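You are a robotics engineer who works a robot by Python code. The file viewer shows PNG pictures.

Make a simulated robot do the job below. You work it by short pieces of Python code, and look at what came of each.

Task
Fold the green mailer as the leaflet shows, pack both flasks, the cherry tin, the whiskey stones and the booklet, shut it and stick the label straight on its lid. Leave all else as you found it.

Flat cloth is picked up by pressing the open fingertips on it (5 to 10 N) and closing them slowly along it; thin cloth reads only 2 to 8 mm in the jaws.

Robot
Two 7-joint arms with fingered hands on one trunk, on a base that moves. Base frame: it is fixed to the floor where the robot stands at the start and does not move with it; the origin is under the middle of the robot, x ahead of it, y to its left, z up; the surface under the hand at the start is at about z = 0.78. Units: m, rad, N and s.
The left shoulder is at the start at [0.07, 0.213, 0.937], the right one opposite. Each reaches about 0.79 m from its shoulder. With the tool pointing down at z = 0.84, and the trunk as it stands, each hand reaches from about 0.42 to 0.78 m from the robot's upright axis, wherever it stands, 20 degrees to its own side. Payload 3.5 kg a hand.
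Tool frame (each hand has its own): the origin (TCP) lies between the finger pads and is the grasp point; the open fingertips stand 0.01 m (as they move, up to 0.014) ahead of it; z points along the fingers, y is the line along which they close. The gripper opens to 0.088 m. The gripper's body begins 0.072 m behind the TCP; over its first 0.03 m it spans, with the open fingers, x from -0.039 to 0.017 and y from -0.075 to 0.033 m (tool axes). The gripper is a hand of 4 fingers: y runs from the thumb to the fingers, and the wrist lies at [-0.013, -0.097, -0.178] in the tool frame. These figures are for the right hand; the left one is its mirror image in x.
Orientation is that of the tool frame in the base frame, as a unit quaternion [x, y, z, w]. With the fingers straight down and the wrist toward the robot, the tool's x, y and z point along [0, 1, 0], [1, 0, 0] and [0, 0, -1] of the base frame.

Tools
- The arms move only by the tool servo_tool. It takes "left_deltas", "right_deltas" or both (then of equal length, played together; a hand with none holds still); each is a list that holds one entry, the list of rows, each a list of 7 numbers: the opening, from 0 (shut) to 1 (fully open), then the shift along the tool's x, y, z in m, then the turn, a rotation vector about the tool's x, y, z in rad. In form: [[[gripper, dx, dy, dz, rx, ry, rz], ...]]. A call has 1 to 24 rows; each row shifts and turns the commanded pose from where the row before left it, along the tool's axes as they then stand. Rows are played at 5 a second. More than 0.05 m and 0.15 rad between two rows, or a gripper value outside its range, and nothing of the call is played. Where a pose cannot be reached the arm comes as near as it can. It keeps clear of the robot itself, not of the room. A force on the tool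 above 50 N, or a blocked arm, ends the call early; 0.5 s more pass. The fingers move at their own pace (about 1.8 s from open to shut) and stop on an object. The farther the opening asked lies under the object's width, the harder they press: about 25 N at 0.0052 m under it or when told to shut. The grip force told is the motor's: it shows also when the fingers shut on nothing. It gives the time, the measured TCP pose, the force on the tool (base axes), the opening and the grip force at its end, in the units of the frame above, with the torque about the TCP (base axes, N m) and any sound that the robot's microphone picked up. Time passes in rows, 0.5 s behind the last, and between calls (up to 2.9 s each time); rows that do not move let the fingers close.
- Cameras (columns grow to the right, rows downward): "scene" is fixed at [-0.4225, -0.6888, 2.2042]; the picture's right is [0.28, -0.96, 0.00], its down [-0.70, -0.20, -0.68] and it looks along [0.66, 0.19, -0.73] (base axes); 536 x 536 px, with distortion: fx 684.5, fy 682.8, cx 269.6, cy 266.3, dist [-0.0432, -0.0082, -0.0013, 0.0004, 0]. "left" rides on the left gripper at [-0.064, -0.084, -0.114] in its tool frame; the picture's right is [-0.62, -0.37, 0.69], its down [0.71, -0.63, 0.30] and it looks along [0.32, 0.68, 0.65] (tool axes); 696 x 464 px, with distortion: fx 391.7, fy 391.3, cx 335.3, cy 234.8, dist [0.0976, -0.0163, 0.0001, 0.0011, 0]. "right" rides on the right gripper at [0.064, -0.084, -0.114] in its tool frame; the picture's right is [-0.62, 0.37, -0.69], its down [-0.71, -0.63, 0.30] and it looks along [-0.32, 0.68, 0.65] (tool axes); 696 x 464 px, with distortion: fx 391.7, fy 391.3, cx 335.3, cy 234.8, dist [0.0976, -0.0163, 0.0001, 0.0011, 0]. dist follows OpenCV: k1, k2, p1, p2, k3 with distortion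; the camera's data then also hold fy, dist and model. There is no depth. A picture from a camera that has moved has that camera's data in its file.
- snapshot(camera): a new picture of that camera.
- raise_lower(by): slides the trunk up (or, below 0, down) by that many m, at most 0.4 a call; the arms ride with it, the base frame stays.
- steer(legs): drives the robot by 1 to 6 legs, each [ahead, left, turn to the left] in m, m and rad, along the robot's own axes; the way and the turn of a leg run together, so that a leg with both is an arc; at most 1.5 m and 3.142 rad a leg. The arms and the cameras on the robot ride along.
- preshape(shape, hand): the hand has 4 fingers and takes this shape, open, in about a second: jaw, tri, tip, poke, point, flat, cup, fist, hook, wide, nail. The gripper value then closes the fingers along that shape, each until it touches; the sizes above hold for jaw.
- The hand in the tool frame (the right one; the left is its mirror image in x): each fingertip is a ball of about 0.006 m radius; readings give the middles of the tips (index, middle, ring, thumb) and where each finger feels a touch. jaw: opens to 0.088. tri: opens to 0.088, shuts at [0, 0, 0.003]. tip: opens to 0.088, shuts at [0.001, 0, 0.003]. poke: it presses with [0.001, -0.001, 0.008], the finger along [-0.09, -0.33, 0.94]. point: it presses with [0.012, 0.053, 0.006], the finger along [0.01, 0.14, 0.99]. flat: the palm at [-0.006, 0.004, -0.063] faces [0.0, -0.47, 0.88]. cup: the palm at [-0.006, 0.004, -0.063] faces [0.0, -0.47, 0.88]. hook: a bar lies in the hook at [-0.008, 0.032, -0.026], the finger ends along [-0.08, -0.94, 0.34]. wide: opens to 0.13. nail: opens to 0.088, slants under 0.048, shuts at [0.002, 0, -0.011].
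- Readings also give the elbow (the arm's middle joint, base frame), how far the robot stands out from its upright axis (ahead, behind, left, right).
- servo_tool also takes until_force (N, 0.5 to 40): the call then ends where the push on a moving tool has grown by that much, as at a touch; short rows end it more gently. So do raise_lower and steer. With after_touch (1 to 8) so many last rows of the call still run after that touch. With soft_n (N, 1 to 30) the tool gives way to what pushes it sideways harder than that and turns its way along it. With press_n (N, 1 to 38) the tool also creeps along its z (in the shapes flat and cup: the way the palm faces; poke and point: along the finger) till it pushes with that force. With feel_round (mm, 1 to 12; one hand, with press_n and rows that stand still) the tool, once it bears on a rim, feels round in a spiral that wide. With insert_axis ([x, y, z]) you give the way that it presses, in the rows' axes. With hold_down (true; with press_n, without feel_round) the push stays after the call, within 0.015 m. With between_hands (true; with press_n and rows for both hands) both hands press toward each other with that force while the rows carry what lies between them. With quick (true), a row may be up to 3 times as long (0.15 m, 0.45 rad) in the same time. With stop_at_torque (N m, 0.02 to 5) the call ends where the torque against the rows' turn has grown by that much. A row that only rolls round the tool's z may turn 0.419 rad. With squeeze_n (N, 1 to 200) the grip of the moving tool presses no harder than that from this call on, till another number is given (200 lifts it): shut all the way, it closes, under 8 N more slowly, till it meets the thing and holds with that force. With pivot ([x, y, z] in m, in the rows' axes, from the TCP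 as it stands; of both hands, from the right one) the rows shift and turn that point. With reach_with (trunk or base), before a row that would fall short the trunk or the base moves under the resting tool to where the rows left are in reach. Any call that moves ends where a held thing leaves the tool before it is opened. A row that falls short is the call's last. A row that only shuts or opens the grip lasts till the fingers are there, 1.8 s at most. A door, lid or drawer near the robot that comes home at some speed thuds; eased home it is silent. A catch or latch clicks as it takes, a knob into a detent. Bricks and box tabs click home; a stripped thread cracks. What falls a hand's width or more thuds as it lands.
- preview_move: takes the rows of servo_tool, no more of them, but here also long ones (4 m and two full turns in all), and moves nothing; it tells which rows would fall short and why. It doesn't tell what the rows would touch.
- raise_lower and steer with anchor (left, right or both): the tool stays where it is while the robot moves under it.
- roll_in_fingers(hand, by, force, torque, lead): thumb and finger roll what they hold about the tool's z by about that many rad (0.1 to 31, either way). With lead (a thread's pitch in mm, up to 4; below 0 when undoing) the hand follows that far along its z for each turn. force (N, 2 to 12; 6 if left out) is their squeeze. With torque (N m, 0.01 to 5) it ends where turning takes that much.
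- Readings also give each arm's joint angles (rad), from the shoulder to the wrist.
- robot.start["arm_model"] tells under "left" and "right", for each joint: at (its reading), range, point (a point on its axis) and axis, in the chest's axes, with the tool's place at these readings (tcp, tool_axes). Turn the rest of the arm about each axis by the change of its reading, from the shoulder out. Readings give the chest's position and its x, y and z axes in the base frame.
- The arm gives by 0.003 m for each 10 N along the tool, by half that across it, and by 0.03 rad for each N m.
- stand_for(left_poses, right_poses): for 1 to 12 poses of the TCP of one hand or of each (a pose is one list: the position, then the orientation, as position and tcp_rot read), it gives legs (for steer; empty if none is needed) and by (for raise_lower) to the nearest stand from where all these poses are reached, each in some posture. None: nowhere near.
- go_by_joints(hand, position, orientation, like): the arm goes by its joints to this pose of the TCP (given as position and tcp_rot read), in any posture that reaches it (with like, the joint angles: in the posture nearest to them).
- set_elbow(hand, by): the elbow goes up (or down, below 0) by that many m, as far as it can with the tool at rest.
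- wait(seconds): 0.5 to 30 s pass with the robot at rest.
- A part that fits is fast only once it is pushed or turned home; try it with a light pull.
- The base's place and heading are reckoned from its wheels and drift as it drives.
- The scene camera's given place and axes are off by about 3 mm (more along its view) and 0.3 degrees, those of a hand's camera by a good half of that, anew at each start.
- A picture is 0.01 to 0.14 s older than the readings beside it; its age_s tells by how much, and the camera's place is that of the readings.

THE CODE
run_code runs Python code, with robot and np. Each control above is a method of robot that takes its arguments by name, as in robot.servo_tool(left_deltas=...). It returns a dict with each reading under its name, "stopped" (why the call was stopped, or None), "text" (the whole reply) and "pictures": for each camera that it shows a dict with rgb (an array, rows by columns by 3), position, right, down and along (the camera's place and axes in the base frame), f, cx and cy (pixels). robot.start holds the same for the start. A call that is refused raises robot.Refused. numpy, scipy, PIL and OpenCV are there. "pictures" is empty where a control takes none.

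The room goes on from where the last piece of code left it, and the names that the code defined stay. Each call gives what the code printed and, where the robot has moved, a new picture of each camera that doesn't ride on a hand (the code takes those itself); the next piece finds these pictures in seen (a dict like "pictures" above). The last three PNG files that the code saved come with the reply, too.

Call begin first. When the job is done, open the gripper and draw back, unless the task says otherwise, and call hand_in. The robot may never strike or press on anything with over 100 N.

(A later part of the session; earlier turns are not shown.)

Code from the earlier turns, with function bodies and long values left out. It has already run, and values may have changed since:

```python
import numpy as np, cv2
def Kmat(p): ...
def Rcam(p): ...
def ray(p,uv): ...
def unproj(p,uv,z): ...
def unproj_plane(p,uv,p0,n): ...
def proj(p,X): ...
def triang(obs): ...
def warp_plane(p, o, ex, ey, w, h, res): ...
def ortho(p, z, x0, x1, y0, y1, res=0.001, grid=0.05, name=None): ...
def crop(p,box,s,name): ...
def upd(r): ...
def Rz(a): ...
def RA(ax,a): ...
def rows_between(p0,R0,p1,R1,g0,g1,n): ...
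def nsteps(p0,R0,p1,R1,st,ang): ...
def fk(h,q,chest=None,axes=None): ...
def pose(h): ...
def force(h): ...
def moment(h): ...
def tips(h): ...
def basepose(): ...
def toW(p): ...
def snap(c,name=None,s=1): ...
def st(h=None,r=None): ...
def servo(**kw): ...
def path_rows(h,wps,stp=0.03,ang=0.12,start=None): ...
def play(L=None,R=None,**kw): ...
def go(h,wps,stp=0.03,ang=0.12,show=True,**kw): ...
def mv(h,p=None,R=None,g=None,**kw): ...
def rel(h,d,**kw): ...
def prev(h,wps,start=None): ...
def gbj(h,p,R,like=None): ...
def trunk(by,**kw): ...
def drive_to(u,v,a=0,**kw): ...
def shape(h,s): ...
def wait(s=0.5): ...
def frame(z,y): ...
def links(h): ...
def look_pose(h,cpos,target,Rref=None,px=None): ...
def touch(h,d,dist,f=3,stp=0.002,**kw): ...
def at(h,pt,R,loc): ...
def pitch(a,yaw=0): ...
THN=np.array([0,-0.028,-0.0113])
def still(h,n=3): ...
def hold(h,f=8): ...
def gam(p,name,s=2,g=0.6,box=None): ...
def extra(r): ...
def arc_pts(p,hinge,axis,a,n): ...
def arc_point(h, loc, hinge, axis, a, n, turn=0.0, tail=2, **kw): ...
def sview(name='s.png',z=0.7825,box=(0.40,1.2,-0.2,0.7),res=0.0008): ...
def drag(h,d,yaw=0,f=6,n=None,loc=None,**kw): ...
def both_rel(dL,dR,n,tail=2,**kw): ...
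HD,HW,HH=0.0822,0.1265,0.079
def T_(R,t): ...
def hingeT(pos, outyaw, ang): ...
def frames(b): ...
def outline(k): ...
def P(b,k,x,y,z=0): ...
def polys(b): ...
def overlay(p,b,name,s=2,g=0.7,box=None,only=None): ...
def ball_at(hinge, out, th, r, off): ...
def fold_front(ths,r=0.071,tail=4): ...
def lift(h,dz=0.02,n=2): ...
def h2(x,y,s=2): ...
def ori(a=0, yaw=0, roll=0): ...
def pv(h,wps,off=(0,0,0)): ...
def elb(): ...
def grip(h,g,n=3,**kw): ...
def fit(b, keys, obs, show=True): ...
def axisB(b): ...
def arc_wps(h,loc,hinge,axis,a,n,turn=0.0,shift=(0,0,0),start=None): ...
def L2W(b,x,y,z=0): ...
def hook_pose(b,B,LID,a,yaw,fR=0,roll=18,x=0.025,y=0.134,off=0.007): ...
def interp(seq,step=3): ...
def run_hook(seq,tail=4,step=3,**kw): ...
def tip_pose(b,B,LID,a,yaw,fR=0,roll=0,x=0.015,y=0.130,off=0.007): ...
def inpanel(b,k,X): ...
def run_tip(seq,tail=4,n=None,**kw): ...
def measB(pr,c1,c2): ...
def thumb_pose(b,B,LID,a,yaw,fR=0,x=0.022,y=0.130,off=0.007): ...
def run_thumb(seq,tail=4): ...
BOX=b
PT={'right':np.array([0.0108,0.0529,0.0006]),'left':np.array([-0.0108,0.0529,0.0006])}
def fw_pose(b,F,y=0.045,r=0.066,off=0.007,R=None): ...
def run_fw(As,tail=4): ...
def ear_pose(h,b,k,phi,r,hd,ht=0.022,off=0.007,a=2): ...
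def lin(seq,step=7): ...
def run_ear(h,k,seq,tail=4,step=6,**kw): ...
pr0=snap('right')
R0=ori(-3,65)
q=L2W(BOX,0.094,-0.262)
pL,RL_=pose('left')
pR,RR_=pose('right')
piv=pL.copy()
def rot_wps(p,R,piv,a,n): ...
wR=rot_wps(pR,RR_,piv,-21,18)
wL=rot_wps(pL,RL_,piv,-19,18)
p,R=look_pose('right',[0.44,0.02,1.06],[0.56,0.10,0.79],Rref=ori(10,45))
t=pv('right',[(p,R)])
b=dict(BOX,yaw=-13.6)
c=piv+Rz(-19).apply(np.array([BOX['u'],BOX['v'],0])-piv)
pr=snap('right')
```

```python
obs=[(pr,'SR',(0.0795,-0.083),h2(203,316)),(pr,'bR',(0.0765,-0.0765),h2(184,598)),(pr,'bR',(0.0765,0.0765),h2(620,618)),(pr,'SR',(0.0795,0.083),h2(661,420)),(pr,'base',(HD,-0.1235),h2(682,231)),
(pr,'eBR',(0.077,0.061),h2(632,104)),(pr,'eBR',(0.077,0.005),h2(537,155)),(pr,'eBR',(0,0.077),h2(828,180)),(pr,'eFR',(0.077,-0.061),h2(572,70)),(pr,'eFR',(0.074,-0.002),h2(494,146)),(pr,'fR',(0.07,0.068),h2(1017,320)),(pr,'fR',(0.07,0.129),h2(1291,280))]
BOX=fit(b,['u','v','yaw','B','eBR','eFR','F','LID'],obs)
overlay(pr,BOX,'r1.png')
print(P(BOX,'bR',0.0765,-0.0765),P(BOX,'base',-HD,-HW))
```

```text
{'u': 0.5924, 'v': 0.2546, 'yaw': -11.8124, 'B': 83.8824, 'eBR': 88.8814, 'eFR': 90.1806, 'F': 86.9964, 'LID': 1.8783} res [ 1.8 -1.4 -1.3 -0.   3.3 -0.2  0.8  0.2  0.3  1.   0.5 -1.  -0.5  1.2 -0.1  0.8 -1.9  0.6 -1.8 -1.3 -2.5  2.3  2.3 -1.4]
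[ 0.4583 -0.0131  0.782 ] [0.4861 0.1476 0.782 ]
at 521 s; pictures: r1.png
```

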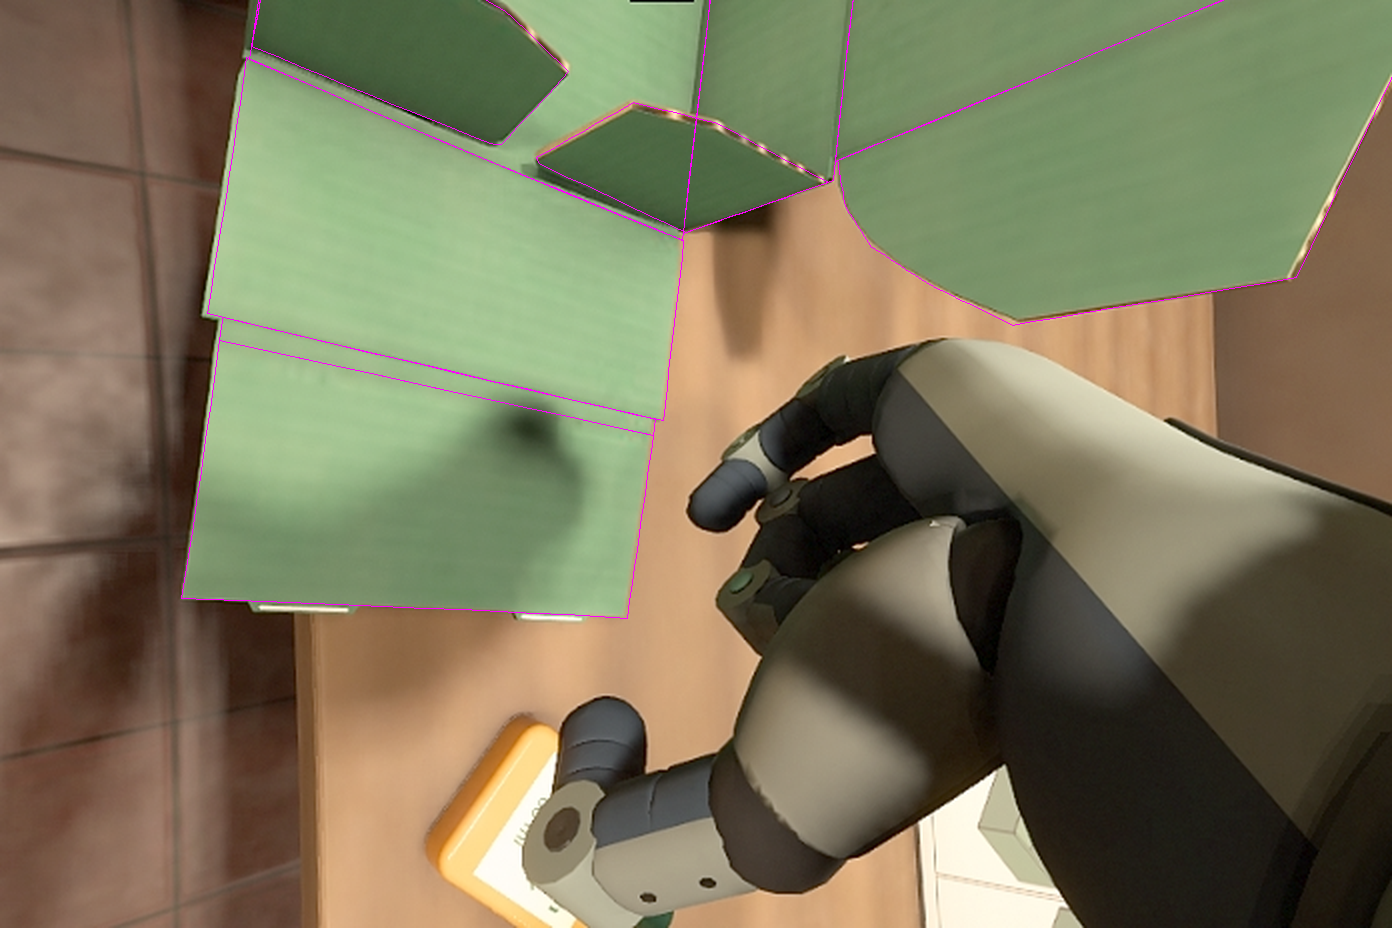

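```python
TN={'right':np.array([0,-0.028,-0.0113]),'left':np.array([0,-0.028,-0.0113])}
def side_pose(h,b,Sa,aa,ba,a,r=0.0675,off=0.007,x=-0.0645,hd=88):
    k='R' if h=='right' else 'L'; s=1 if h=='right' else -1
    c=dict(b,**{'S'+k:Sa,'a'+k:aa,'b'+k:ba}); q=P(c,'b'+k,r,s*x,-off); R=ori(a,s*hd+b['yaw']); return at(h,q,R,TN[h]),R
def run_side(h,seq,tail=4,step=4,**kw):
    ss=[]
    for a_,b_ in zip(seq[:-1],seq[1:]):
        n=int(np.ceil(abs(sum(b_[:3])-sum(a_[:3]))/step)) or 1
        ss+=[np.array(a_)+(np.array(b_)-np.array(a_))*(i+1)/n for i in range(n)]
    r=play(**{h[0].upper():path_rows(h,[side_pose(h,BOX,*s_,**kw)+(None,) for s_ in ss])+still(h,tail)}); st(h)
p0,R0=side_pose('right',BOX,0,0,0,27,r=0.095,off=0.011); p1,_=side_pose('right',BOX,0,0,0,27,off=0.011)
print(p1+R0.apply(THN))
seq=[(0,0,0,27),(20,8,7,27),(45,9,8,27),(90,9,8,25),(91,40,25,5),(91,72,32,-26)]
wp=[(p0+[0,0,0.08],R0),(p0,R0),(p1,R0)]
t=pv('right',wp+[side_pose('right',BOX,*s_) for s_ in seq]); print(t); assert t.startswith('every')
go('right',wp[:1]); go('right',wp[1:2],stp=0.015); go('right',wp[1:2]); print(tips('right')[3]); elb()
pr=snap('right'); overlay(pr,BOX,'r0.png',s=1.5)
```

```text
[ 0.4719 -0.0068  0.771 ]
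every row is in reach
   L touch I[0.607 0.27  0.783] M[0.623 0.273 0.783] T[0.616 0.333 0.782]
R p [ 0.4756 -0.0021  0.8563] y [0.21 0.86 0.46] z [ 0.11  0.44 -0.89] F [ 0.7 -0.   0.4] w 0.0437 gf 0.0
   L touch I[0.607 0.272 0.783] M[0.622 0.272 0.784] T[0.616 0.333 0.783]
R p [ 0.4713 -0.0047  0.7719] y [0.21 0.87 0.45] z [ 0.1   0.44 -0.89] F [-0.3  0.2  0. ] w 0.0437 gf 0.1
   L touch I[0.606 0.271 0.783] M[0.622 0.272 0.783] T[0.615 0.331 0.784]
R p [ 0.4736 -0.0049  0.774 ] y [0.22 0.86 0.45] z [ 0.11  0.44 -0.89] F [-0.1 -1.4  0.3] w 0.0437 gf 0.1
[ 0.4667 -0.0355  0.7709]
elbows [0.362 0.419 1.08 ] [ 0.29  -0.394  0.994]
at 526 s; pictures: scene, r0.png
```

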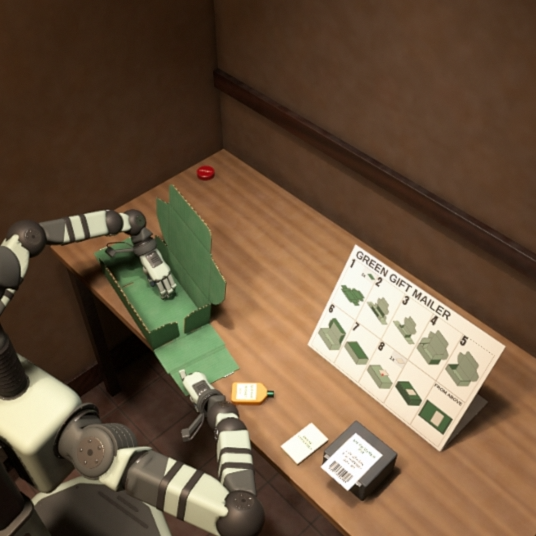

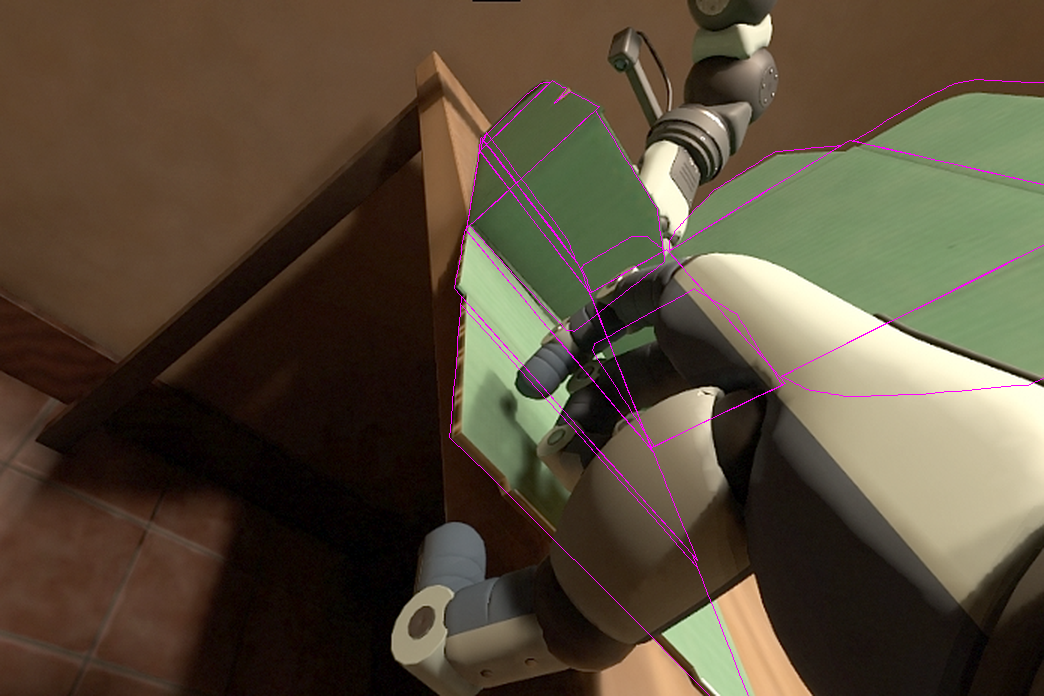

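```python
KW=dict(x=-0.063,r=0.066)
p1,_=side_pose('right',BOX,0,0,0,27,off=0.010,**KW)
mv('right',p1,R0,stp=0.005)
run_side('right',seq[:3],**KW)
pr=snap('right'); overlay(pr,dict(BOX,SR=45,aR=9,bR=8),'r0.png',s=1.5)
pl=snap('left'); overlay(pl,dict(BOX,SR=45,aR=9,bR=8),'l0.png',s=1.5)
```

```text
L touch I[0.605 0.27  0.783] M[0.622 0.271 0.783] T[0.615 0.332 0.783]
R p [0.4808 0.0221 0.7771] y [0.21 0.86 0.46] z [ 0.12  0.44 -0.89] F [ 0.3 -0.4 -0.5] w 0.0437 gf 0.1
   L mF [-0.75  0.52 16.23] | L touch I[0.608 0.27  0.783] M[0.622 0.271 0.783] T[0.617 0.332 0.783] | R mF [-0.47 -0.75 -0.45] | R touch T[0.485 0.054 0.9  ]
R p [0.492  0.0792 0.8993] y [0.21 0.87 0.45] z [ 0.11  0.44 -0.89] F [-1.  -0.5 -0.7] w 0.044 gf 0.0
at 532 s; pictures: scene, r0.png, l0.png
```

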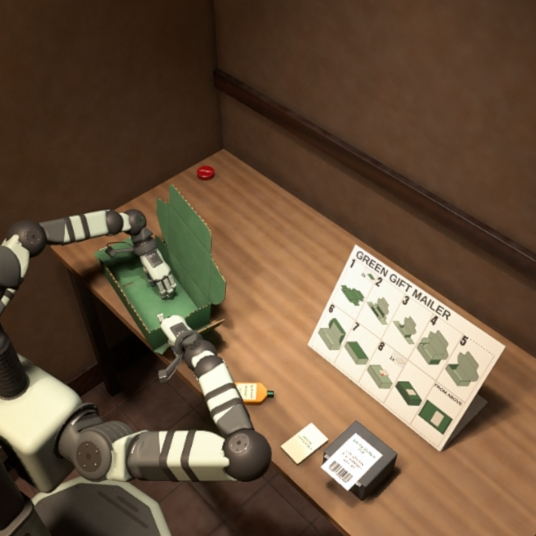

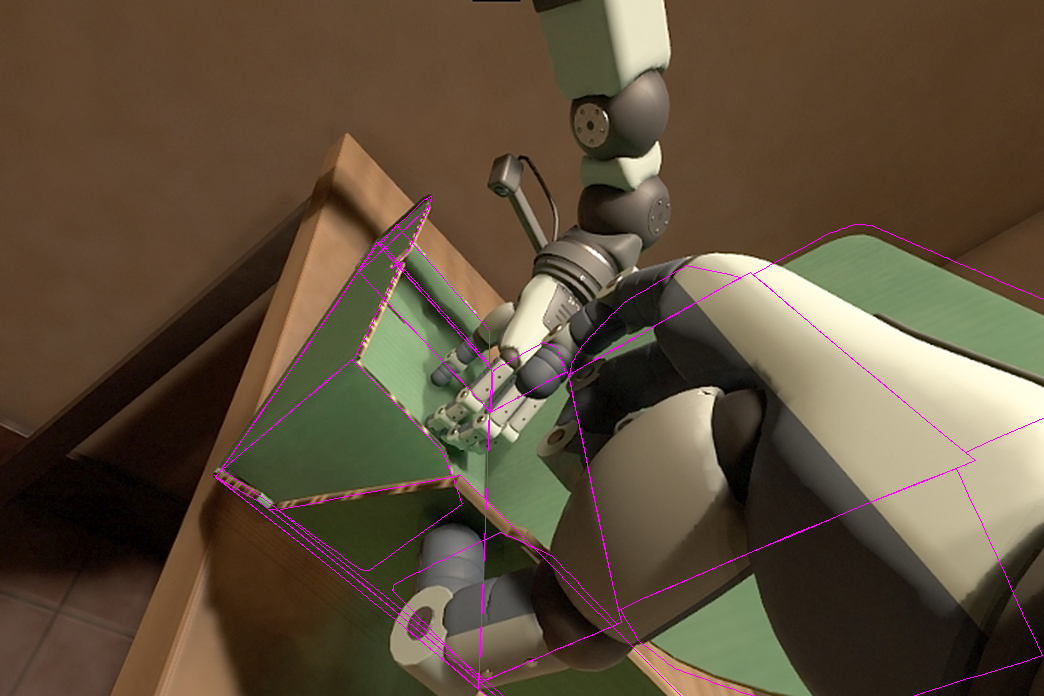

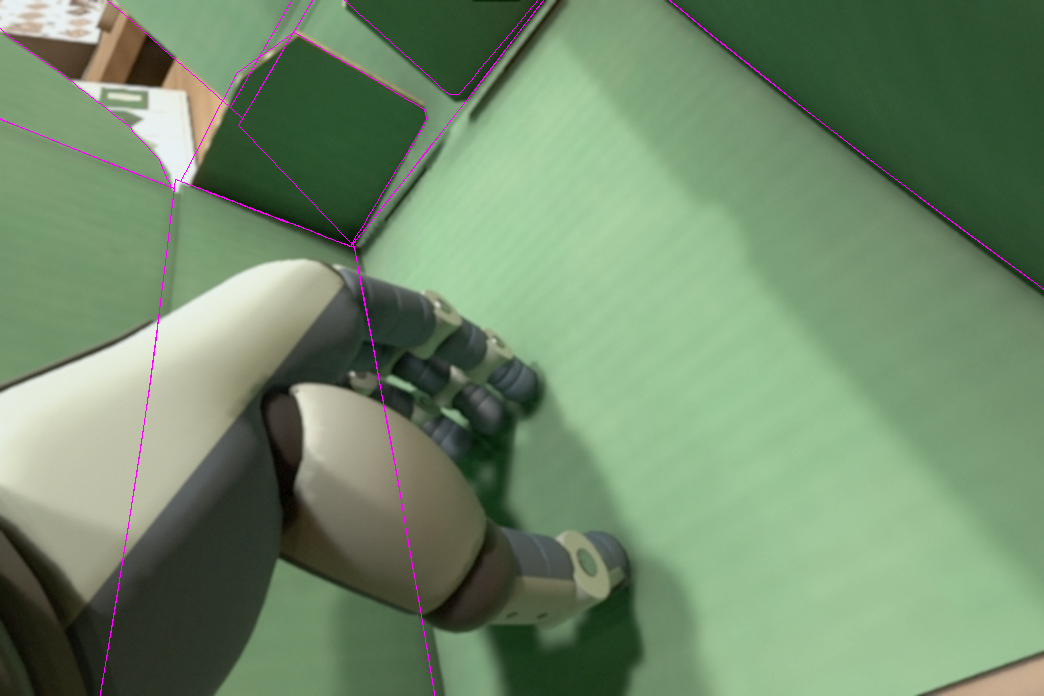

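```python
KW=dict(x=-0.060,r=0.066)
run_side('right',[seq[2],(68,9,8,26)],**KW)
run_side('right',[(68,9,8,26),seq[3]],**KW)
pr=snap('right'); overlay(pr,dict(BOX,SR=90,aR=9,bR=8),'r0.png',s=1.5)
pl=snap('left'); overlay(pl,dict(BOX,SR=90,aR=9,bR=8),'l0.png',s=1.5)
```

```text
L mF [-1.01 -0.11 15.82] | L touch I[0.609 0.27  0.783] M[0.624 0.27  0.783] T[0.618 0.331 0.782] | R mF [ 0.09 -0.68  0.41] | R touch T[0.5   0.103 0.927]
R p [0.507  0.1279 0.9299] y [0.22 0.87 0.45] z [ 0.1   0.43 -0.89] F [-0.5 -1.8 -0.3] w 0.0443 gf 0.0
   L mF [-0.32 -1.35 15.39] | L touch I[0.609 0.268 0.783] M[0.624 0.271 0.783] T[0.618 0.331 0.783] | R mF [-0.26 -1.07  0.33] | R touch T[0.514 0.162 0.93 ]
R p [0.517  0.1866 0.9372] y [0.21 0.88 0.42] z [ 0.1   0.4  -0.91] F [-0.9 -1.4  0. ] w 0.0436 gf 0.0
at 537 s; pictures: scene, r0.png, l0.png
```

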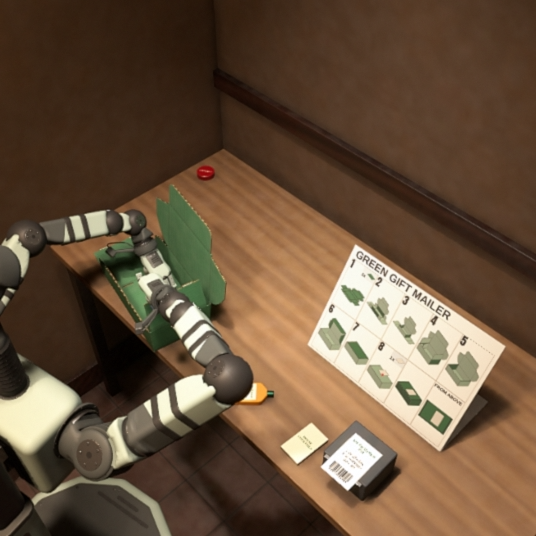

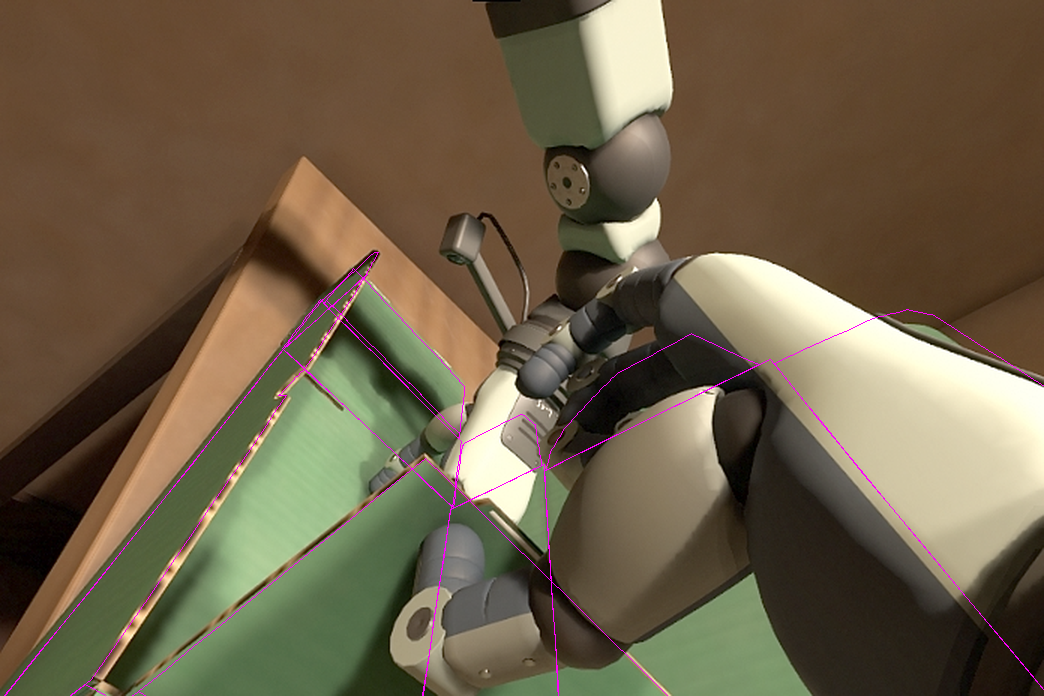

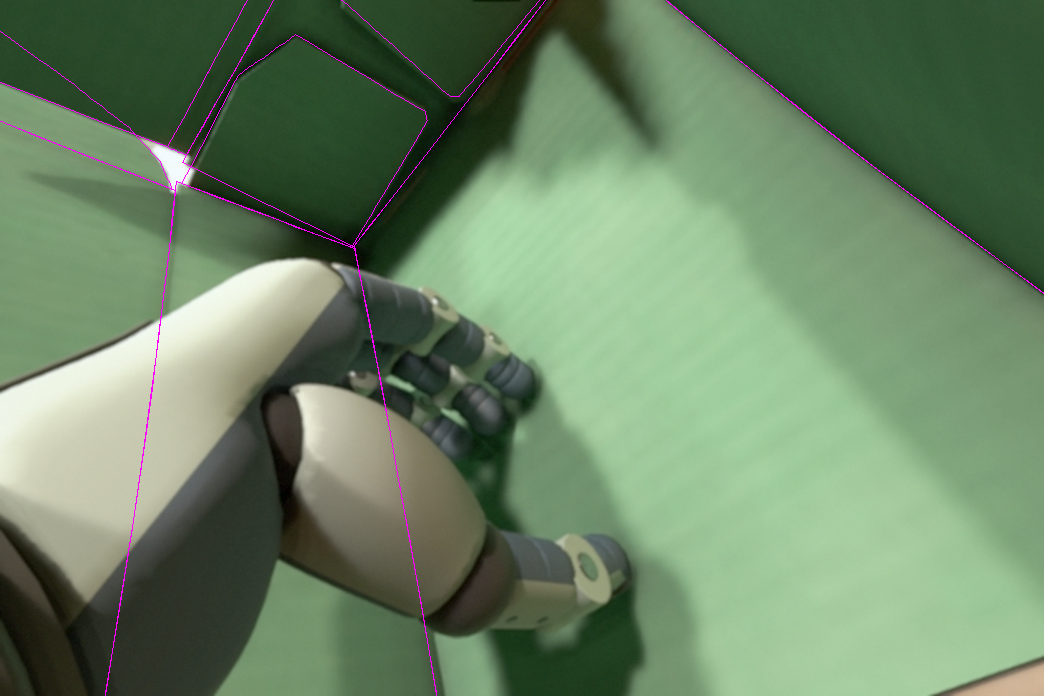

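```python
KW=dict(x=-0.058,r=0.065)
run_side('right',seq[3:5],**KW)
pl=snap('left'); overlay(pl,dict(BOX,SR=91,aR=40,bR=25),'l0.png',s=1.5)
run_side('right',[seq[4],(91,72,32,-22)],**KW); elb()
pr=snap('right'); overlay(pr,dict(BOX,SR=91,aR=72,bR=32),'r1.png',s=1.5)
pl=snap('left'); overlay(pl,dict(BOX,SR=91,aR=72,bR=32),'l1.png',s=1.5)
```

```text
L mF [-0.89 -0.93 15.48] | L touch I[0.608 0.272 0.783] M[0.623 0.272 0.784] T[0.616 0.333 0.783] | R mF [-0.77 -0.7   1.47] | R touch T[0.527 0.208 0.891]
R p [0.5298 0.2323 0.8891] y [0.24 0.97 0.08] z [ 0.02  0.08 -1.  ] F [ 0.2 -1.1  1.7] w 0.0439 gf 0.0
   L mF [ 0.28 -1.39 15.75] | L touch I[0.607 0.271 0.783] M[0.622 0.272 0.783] T[0.617 0.332 0.783] | R mF [0.01 0.44 1.54] | R touch T[0.527 0.212 0.846]
R p [0.5305 0.2345 0.8324] y [ 0.22  0.9  -0.37] z [-0.09 -0.36 -0.93] F [-0.8 -0.1  1.7] w 0.0439 gf 0.1
elbows [0.362 0.42  1.082] [ 0.412 -0.015  1.169]
at 545 s; pictures: scene, l0.png, r1.png, l1.png
```

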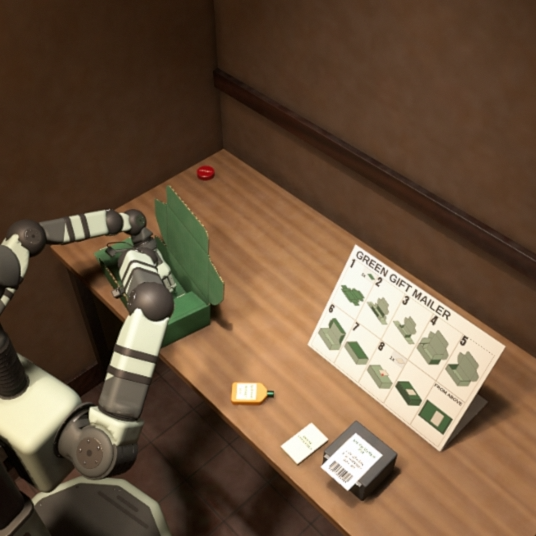

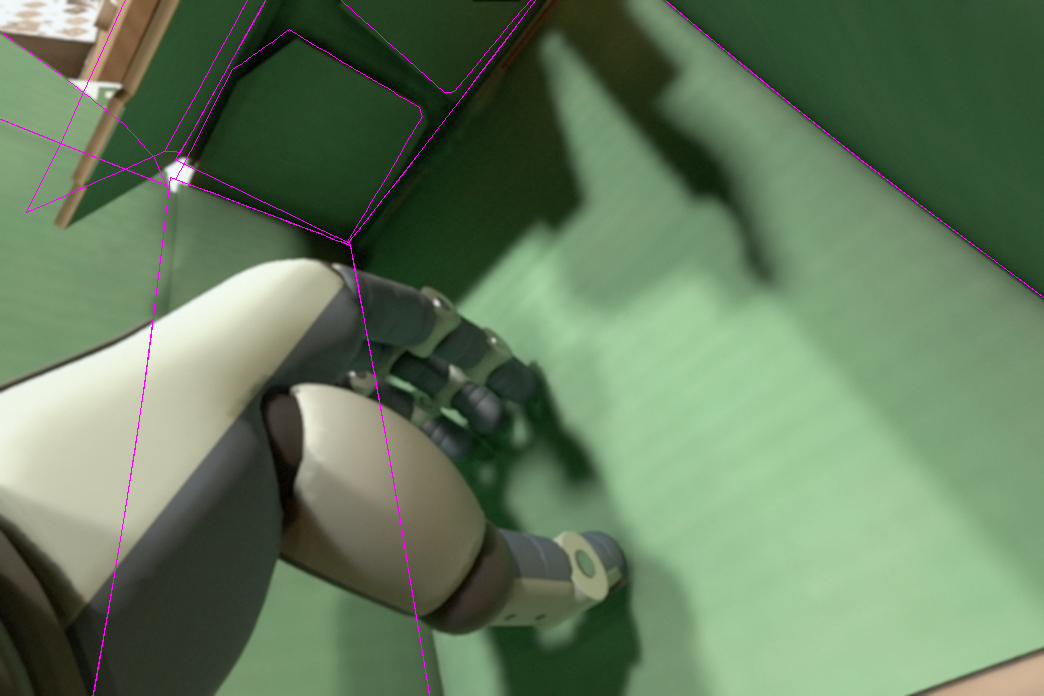

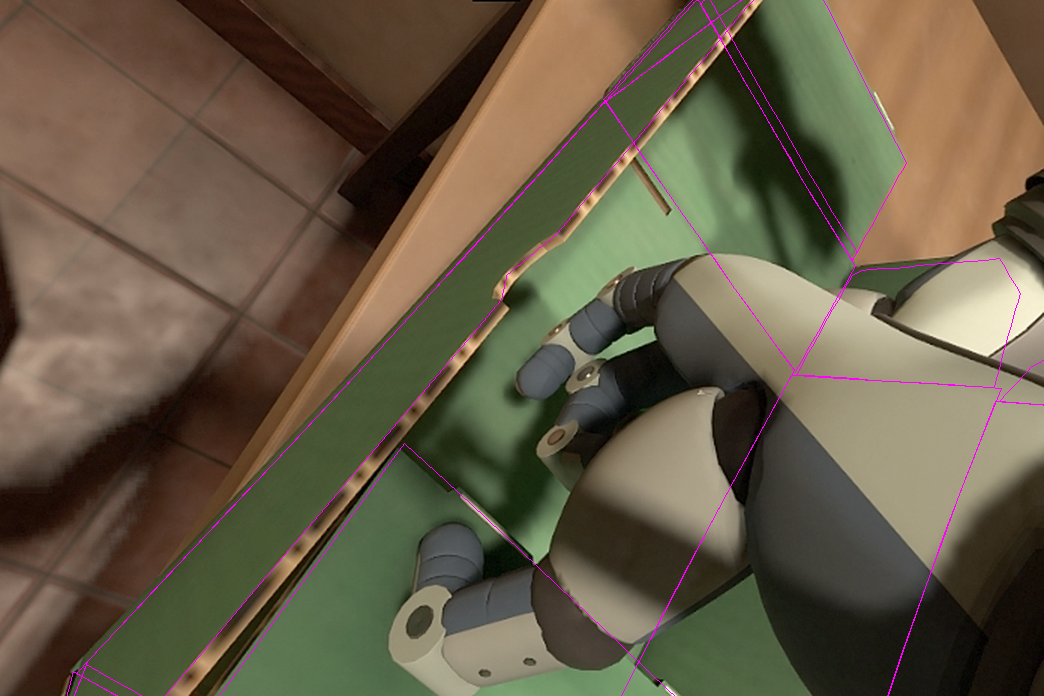

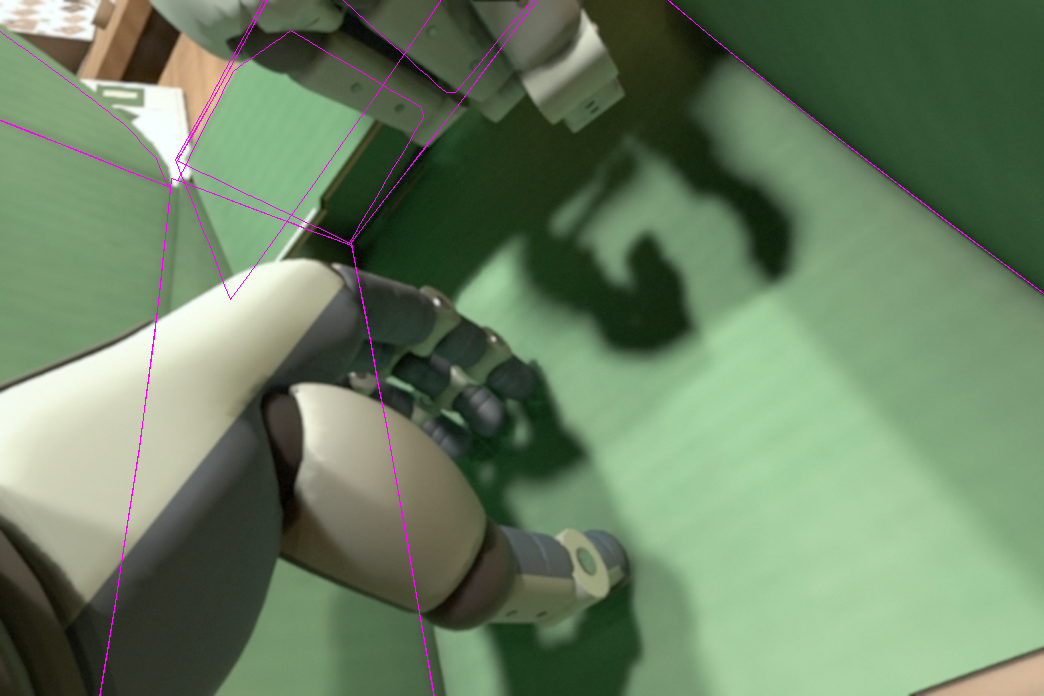

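```python
import os
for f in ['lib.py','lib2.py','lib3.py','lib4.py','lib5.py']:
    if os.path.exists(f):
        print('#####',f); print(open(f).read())
print(BOX)
st('right'); st('left')
```

```text
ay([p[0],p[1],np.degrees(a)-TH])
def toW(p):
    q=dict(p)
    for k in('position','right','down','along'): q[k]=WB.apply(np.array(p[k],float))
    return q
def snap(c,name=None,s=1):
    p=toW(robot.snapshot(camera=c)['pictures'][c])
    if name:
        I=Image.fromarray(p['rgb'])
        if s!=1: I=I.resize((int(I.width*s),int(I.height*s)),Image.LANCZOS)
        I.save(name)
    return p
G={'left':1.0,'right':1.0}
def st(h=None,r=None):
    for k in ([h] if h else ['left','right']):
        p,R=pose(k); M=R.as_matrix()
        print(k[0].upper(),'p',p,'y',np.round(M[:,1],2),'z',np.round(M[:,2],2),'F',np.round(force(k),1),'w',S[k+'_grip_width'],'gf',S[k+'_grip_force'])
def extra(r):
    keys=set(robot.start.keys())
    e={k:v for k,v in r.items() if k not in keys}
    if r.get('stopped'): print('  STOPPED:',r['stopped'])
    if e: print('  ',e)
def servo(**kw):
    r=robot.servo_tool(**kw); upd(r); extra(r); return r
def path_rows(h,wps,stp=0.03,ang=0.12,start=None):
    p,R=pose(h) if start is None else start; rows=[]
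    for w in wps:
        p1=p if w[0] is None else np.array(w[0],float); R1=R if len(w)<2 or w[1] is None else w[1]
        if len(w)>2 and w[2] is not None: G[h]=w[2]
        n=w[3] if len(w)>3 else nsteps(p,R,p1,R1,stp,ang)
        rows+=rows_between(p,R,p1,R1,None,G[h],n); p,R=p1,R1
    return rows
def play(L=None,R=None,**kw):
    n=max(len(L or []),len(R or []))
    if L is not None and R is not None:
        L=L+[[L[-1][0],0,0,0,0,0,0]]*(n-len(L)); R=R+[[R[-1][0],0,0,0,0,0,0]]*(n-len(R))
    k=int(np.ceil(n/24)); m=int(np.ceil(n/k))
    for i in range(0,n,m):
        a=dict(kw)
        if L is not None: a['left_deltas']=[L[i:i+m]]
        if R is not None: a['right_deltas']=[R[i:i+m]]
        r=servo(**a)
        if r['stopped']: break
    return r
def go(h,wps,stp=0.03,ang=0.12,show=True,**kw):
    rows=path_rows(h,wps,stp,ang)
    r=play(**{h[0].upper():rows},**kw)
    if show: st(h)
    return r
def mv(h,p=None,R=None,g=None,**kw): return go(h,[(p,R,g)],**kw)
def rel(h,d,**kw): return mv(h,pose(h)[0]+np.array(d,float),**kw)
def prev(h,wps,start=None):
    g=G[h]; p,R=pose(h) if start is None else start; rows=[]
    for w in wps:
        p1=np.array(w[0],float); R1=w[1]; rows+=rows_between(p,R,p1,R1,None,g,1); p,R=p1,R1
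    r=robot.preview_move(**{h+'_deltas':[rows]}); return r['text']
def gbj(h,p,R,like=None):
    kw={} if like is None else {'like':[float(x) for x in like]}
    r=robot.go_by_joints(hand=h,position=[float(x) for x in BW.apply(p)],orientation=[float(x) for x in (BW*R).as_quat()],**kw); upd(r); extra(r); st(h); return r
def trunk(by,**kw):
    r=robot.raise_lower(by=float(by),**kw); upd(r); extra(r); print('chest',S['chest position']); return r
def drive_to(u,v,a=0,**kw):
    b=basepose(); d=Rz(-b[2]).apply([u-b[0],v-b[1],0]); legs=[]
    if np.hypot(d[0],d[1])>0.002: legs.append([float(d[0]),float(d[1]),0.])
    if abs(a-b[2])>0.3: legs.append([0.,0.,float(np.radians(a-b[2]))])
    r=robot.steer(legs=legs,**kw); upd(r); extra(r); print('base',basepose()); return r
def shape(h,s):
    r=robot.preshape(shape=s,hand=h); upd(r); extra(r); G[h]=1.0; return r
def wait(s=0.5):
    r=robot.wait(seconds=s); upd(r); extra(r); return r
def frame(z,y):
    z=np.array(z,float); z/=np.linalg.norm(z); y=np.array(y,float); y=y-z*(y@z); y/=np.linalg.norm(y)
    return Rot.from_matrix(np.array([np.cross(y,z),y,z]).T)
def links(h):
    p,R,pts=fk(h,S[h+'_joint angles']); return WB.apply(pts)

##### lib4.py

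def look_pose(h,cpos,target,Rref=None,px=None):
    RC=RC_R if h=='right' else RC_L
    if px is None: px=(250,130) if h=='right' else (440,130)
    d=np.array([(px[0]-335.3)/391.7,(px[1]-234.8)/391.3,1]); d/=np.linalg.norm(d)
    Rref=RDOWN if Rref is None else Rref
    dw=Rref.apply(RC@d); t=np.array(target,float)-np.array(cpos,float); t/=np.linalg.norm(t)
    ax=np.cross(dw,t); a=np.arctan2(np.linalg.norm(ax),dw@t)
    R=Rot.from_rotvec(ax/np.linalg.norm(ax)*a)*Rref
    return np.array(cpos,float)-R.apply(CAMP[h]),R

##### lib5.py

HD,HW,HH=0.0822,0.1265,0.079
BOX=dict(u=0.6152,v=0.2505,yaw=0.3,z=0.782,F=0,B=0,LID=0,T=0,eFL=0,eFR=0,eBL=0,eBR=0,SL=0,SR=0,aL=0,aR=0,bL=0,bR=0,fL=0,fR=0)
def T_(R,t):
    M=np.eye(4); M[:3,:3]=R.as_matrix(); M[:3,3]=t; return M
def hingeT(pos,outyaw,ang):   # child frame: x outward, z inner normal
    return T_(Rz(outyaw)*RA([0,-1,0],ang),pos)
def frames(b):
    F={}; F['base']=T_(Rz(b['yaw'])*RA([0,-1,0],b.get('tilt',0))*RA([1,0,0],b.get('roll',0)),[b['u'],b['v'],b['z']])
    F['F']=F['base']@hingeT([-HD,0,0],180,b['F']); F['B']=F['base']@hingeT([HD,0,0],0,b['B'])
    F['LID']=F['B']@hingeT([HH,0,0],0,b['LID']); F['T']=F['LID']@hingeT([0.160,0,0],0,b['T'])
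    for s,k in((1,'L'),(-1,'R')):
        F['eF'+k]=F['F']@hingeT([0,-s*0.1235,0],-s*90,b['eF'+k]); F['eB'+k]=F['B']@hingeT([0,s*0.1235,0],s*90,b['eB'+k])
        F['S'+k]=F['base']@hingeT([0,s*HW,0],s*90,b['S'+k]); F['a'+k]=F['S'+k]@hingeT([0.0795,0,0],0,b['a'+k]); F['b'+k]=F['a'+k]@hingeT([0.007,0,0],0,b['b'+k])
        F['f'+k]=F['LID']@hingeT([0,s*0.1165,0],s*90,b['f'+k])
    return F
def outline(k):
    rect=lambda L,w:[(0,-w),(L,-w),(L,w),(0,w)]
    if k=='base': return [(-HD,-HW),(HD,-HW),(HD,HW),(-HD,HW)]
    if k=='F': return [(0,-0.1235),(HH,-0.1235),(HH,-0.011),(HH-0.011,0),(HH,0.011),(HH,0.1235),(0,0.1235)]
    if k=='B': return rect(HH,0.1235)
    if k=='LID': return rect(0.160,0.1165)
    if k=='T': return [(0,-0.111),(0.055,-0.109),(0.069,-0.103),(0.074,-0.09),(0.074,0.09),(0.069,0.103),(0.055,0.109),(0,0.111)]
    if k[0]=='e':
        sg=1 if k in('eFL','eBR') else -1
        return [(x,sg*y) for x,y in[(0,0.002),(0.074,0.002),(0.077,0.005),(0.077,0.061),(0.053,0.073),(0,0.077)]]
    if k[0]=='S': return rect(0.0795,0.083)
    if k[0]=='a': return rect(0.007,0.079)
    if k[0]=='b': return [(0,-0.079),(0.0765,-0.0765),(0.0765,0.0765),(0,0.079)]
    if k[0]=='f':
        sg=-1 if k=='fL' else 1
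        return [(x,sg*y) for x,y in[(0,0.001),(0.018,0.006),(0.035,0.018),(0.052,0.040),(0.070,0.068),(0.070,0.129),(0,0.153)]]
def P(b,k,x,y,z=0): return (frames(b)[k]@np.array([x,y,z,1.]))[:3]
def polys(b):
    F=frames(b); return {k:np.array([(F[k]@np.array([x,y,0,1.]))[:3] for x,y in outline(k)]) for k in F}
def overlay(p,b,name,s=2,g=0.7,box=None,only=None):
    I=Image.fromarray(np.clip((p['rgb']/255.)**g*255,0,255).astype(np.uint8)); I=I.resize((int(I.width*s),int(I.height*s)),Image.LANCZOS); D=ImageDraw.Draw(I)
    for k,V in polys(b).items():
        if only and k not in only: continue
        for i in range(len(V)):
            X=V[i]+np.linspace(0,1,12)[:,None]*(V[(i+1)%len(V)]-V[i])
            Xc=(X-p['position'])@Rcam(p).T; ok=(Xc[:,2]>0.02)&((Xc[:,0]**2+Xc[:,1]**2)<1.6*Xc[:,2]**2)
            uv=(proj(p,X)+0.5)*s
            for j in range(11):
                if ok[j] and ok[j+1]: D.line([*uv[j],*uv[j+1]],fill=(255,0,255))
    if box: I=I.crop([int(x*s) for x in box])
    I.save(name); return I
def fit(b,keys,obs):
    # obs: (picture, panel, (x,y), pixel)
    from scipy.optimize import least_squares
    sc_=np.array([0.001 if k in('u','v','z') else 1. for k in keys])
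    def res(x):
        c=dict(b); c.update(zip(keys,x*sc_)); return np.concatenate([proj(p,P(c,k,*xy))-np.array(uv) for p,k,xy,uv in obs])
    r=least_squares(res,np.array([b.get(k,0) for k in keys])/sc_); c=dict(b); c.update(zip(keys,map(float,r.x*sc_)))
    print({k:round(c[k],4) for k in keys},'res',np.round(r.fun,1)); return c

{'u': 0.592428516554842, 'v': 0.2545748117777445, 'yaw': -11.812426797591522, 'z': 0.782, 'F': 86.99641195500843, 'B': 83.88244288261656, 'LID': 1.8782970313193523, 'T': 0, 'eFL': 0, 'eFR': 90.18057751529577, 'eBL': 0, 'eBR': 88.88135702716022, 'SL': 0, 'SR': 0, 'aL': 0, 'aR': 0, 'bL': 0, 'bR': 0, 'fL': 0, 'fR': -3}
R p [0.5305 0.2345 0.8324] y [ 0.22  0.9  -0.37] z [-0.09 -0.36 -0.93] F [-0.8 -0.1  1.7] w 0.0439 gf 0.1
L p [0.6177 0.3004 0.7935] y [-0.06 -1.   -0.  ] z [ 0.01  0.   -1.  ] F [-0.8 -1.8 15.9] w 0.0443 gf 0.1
at 545 s; pictures: none, as the robot has not moved
```

```python
pr=snap('right'); gam(pr,'r1.png',s=1.5); pl=snap('left'); gam(pl,'l1.png',s=1.5); ps=snap('scene'); crop(ps,(80,80,400,400),3,'s.png')
```

```text
at 545 s; pictures: r1.png, l1.png, s.png
```

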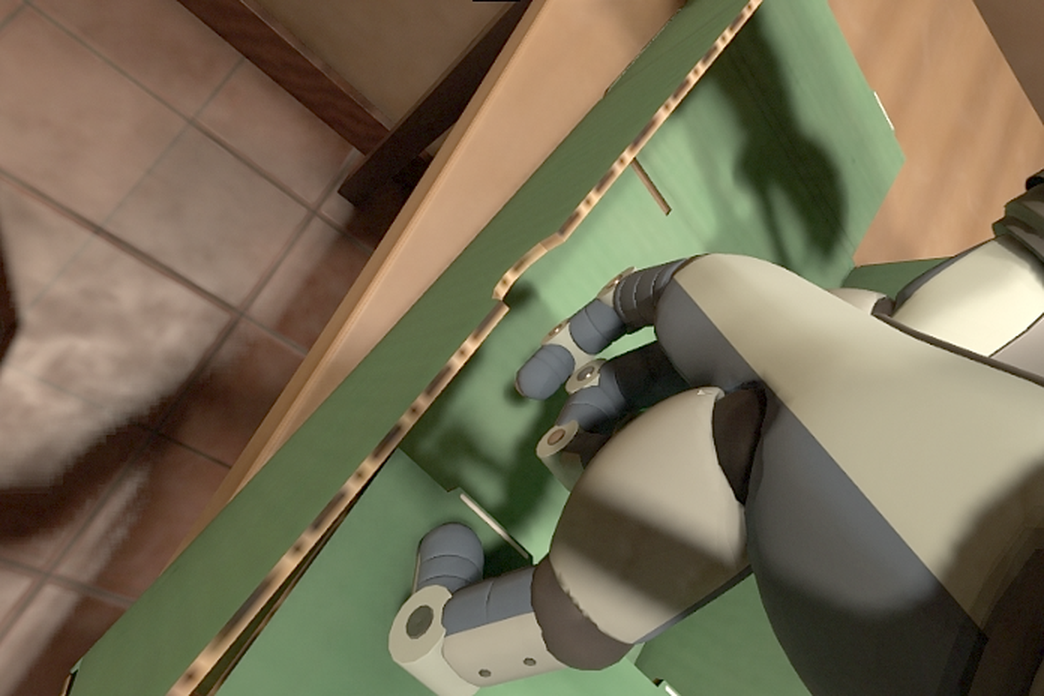

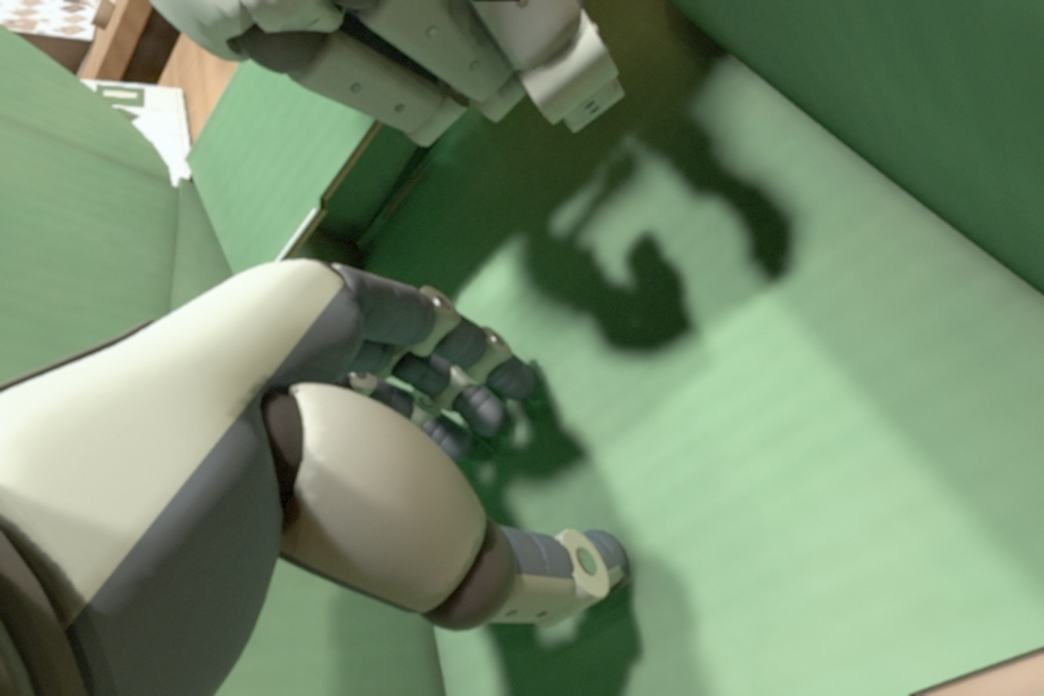

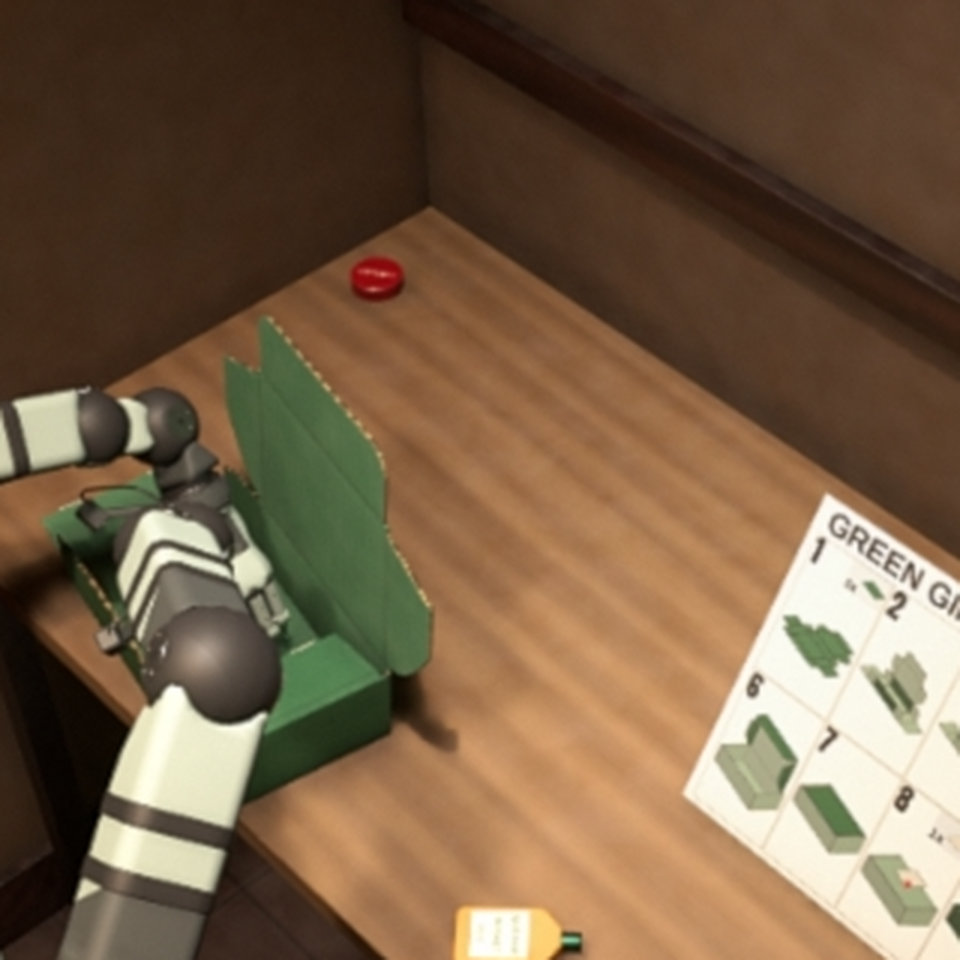

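```python
b1=dict(BOX,SR=91,aR=72,bR=32)
overlay(pl,b1,'a.png',s=1.5)
KW=dict(x=-0.058,r=0.065)
seq=[(91,72,32,-22),(91,50,25,-2),(80,42,15,12),(62,38,10,22),(48,34,6,27)]
print(pv('right',[side_pose('right',BOX,*s_,**KW) for s_ in seq[1:]]))
run_side('right',seq[:3],**KW)
run_side('right',seq[2:],**KW)
pl=snap('left'); pr=snap('right')
b1=dict(BOX,SR=58,aR=42,bR=12)
overlay(pl,b1,'l1.png',s=1.5); overlay(pr,b1,'r1.png',s=1.5)
```

```text
every row is in reach
   L mF [-0.68  1.51 16.05] | L touch I[0.607 0.272 0.784] M[0.622 0.272 0.784] T[0.617 0.333 0.784] | R mF [-0.02 -0.23  0.43]
R p [0.5226 0.2032 0.9106] y [0.24 0.95 0.21] z [ 0.05  0.2  -0.98] F [-0.1 -0.5  0.2] w 0.044 gf 0.1
   L mF [ 0.39  0.36 15.74] | L touch I[0.607 0.271 0.784] M[0.621 0.273 0.784] T[0.616 0.332 0.784] | R mF [ 0.07 -0.19  0.24]
R p [0.5066 0.1105 0.918 ] y [0.21 0.87 0.45] z [ 0.1   0.44 -0.89] F [ 0.2  0.3 -0.1] w 0.044 gf 0.1
at 554 s; pictures: scene, a.png, l1.png, r1.png
```

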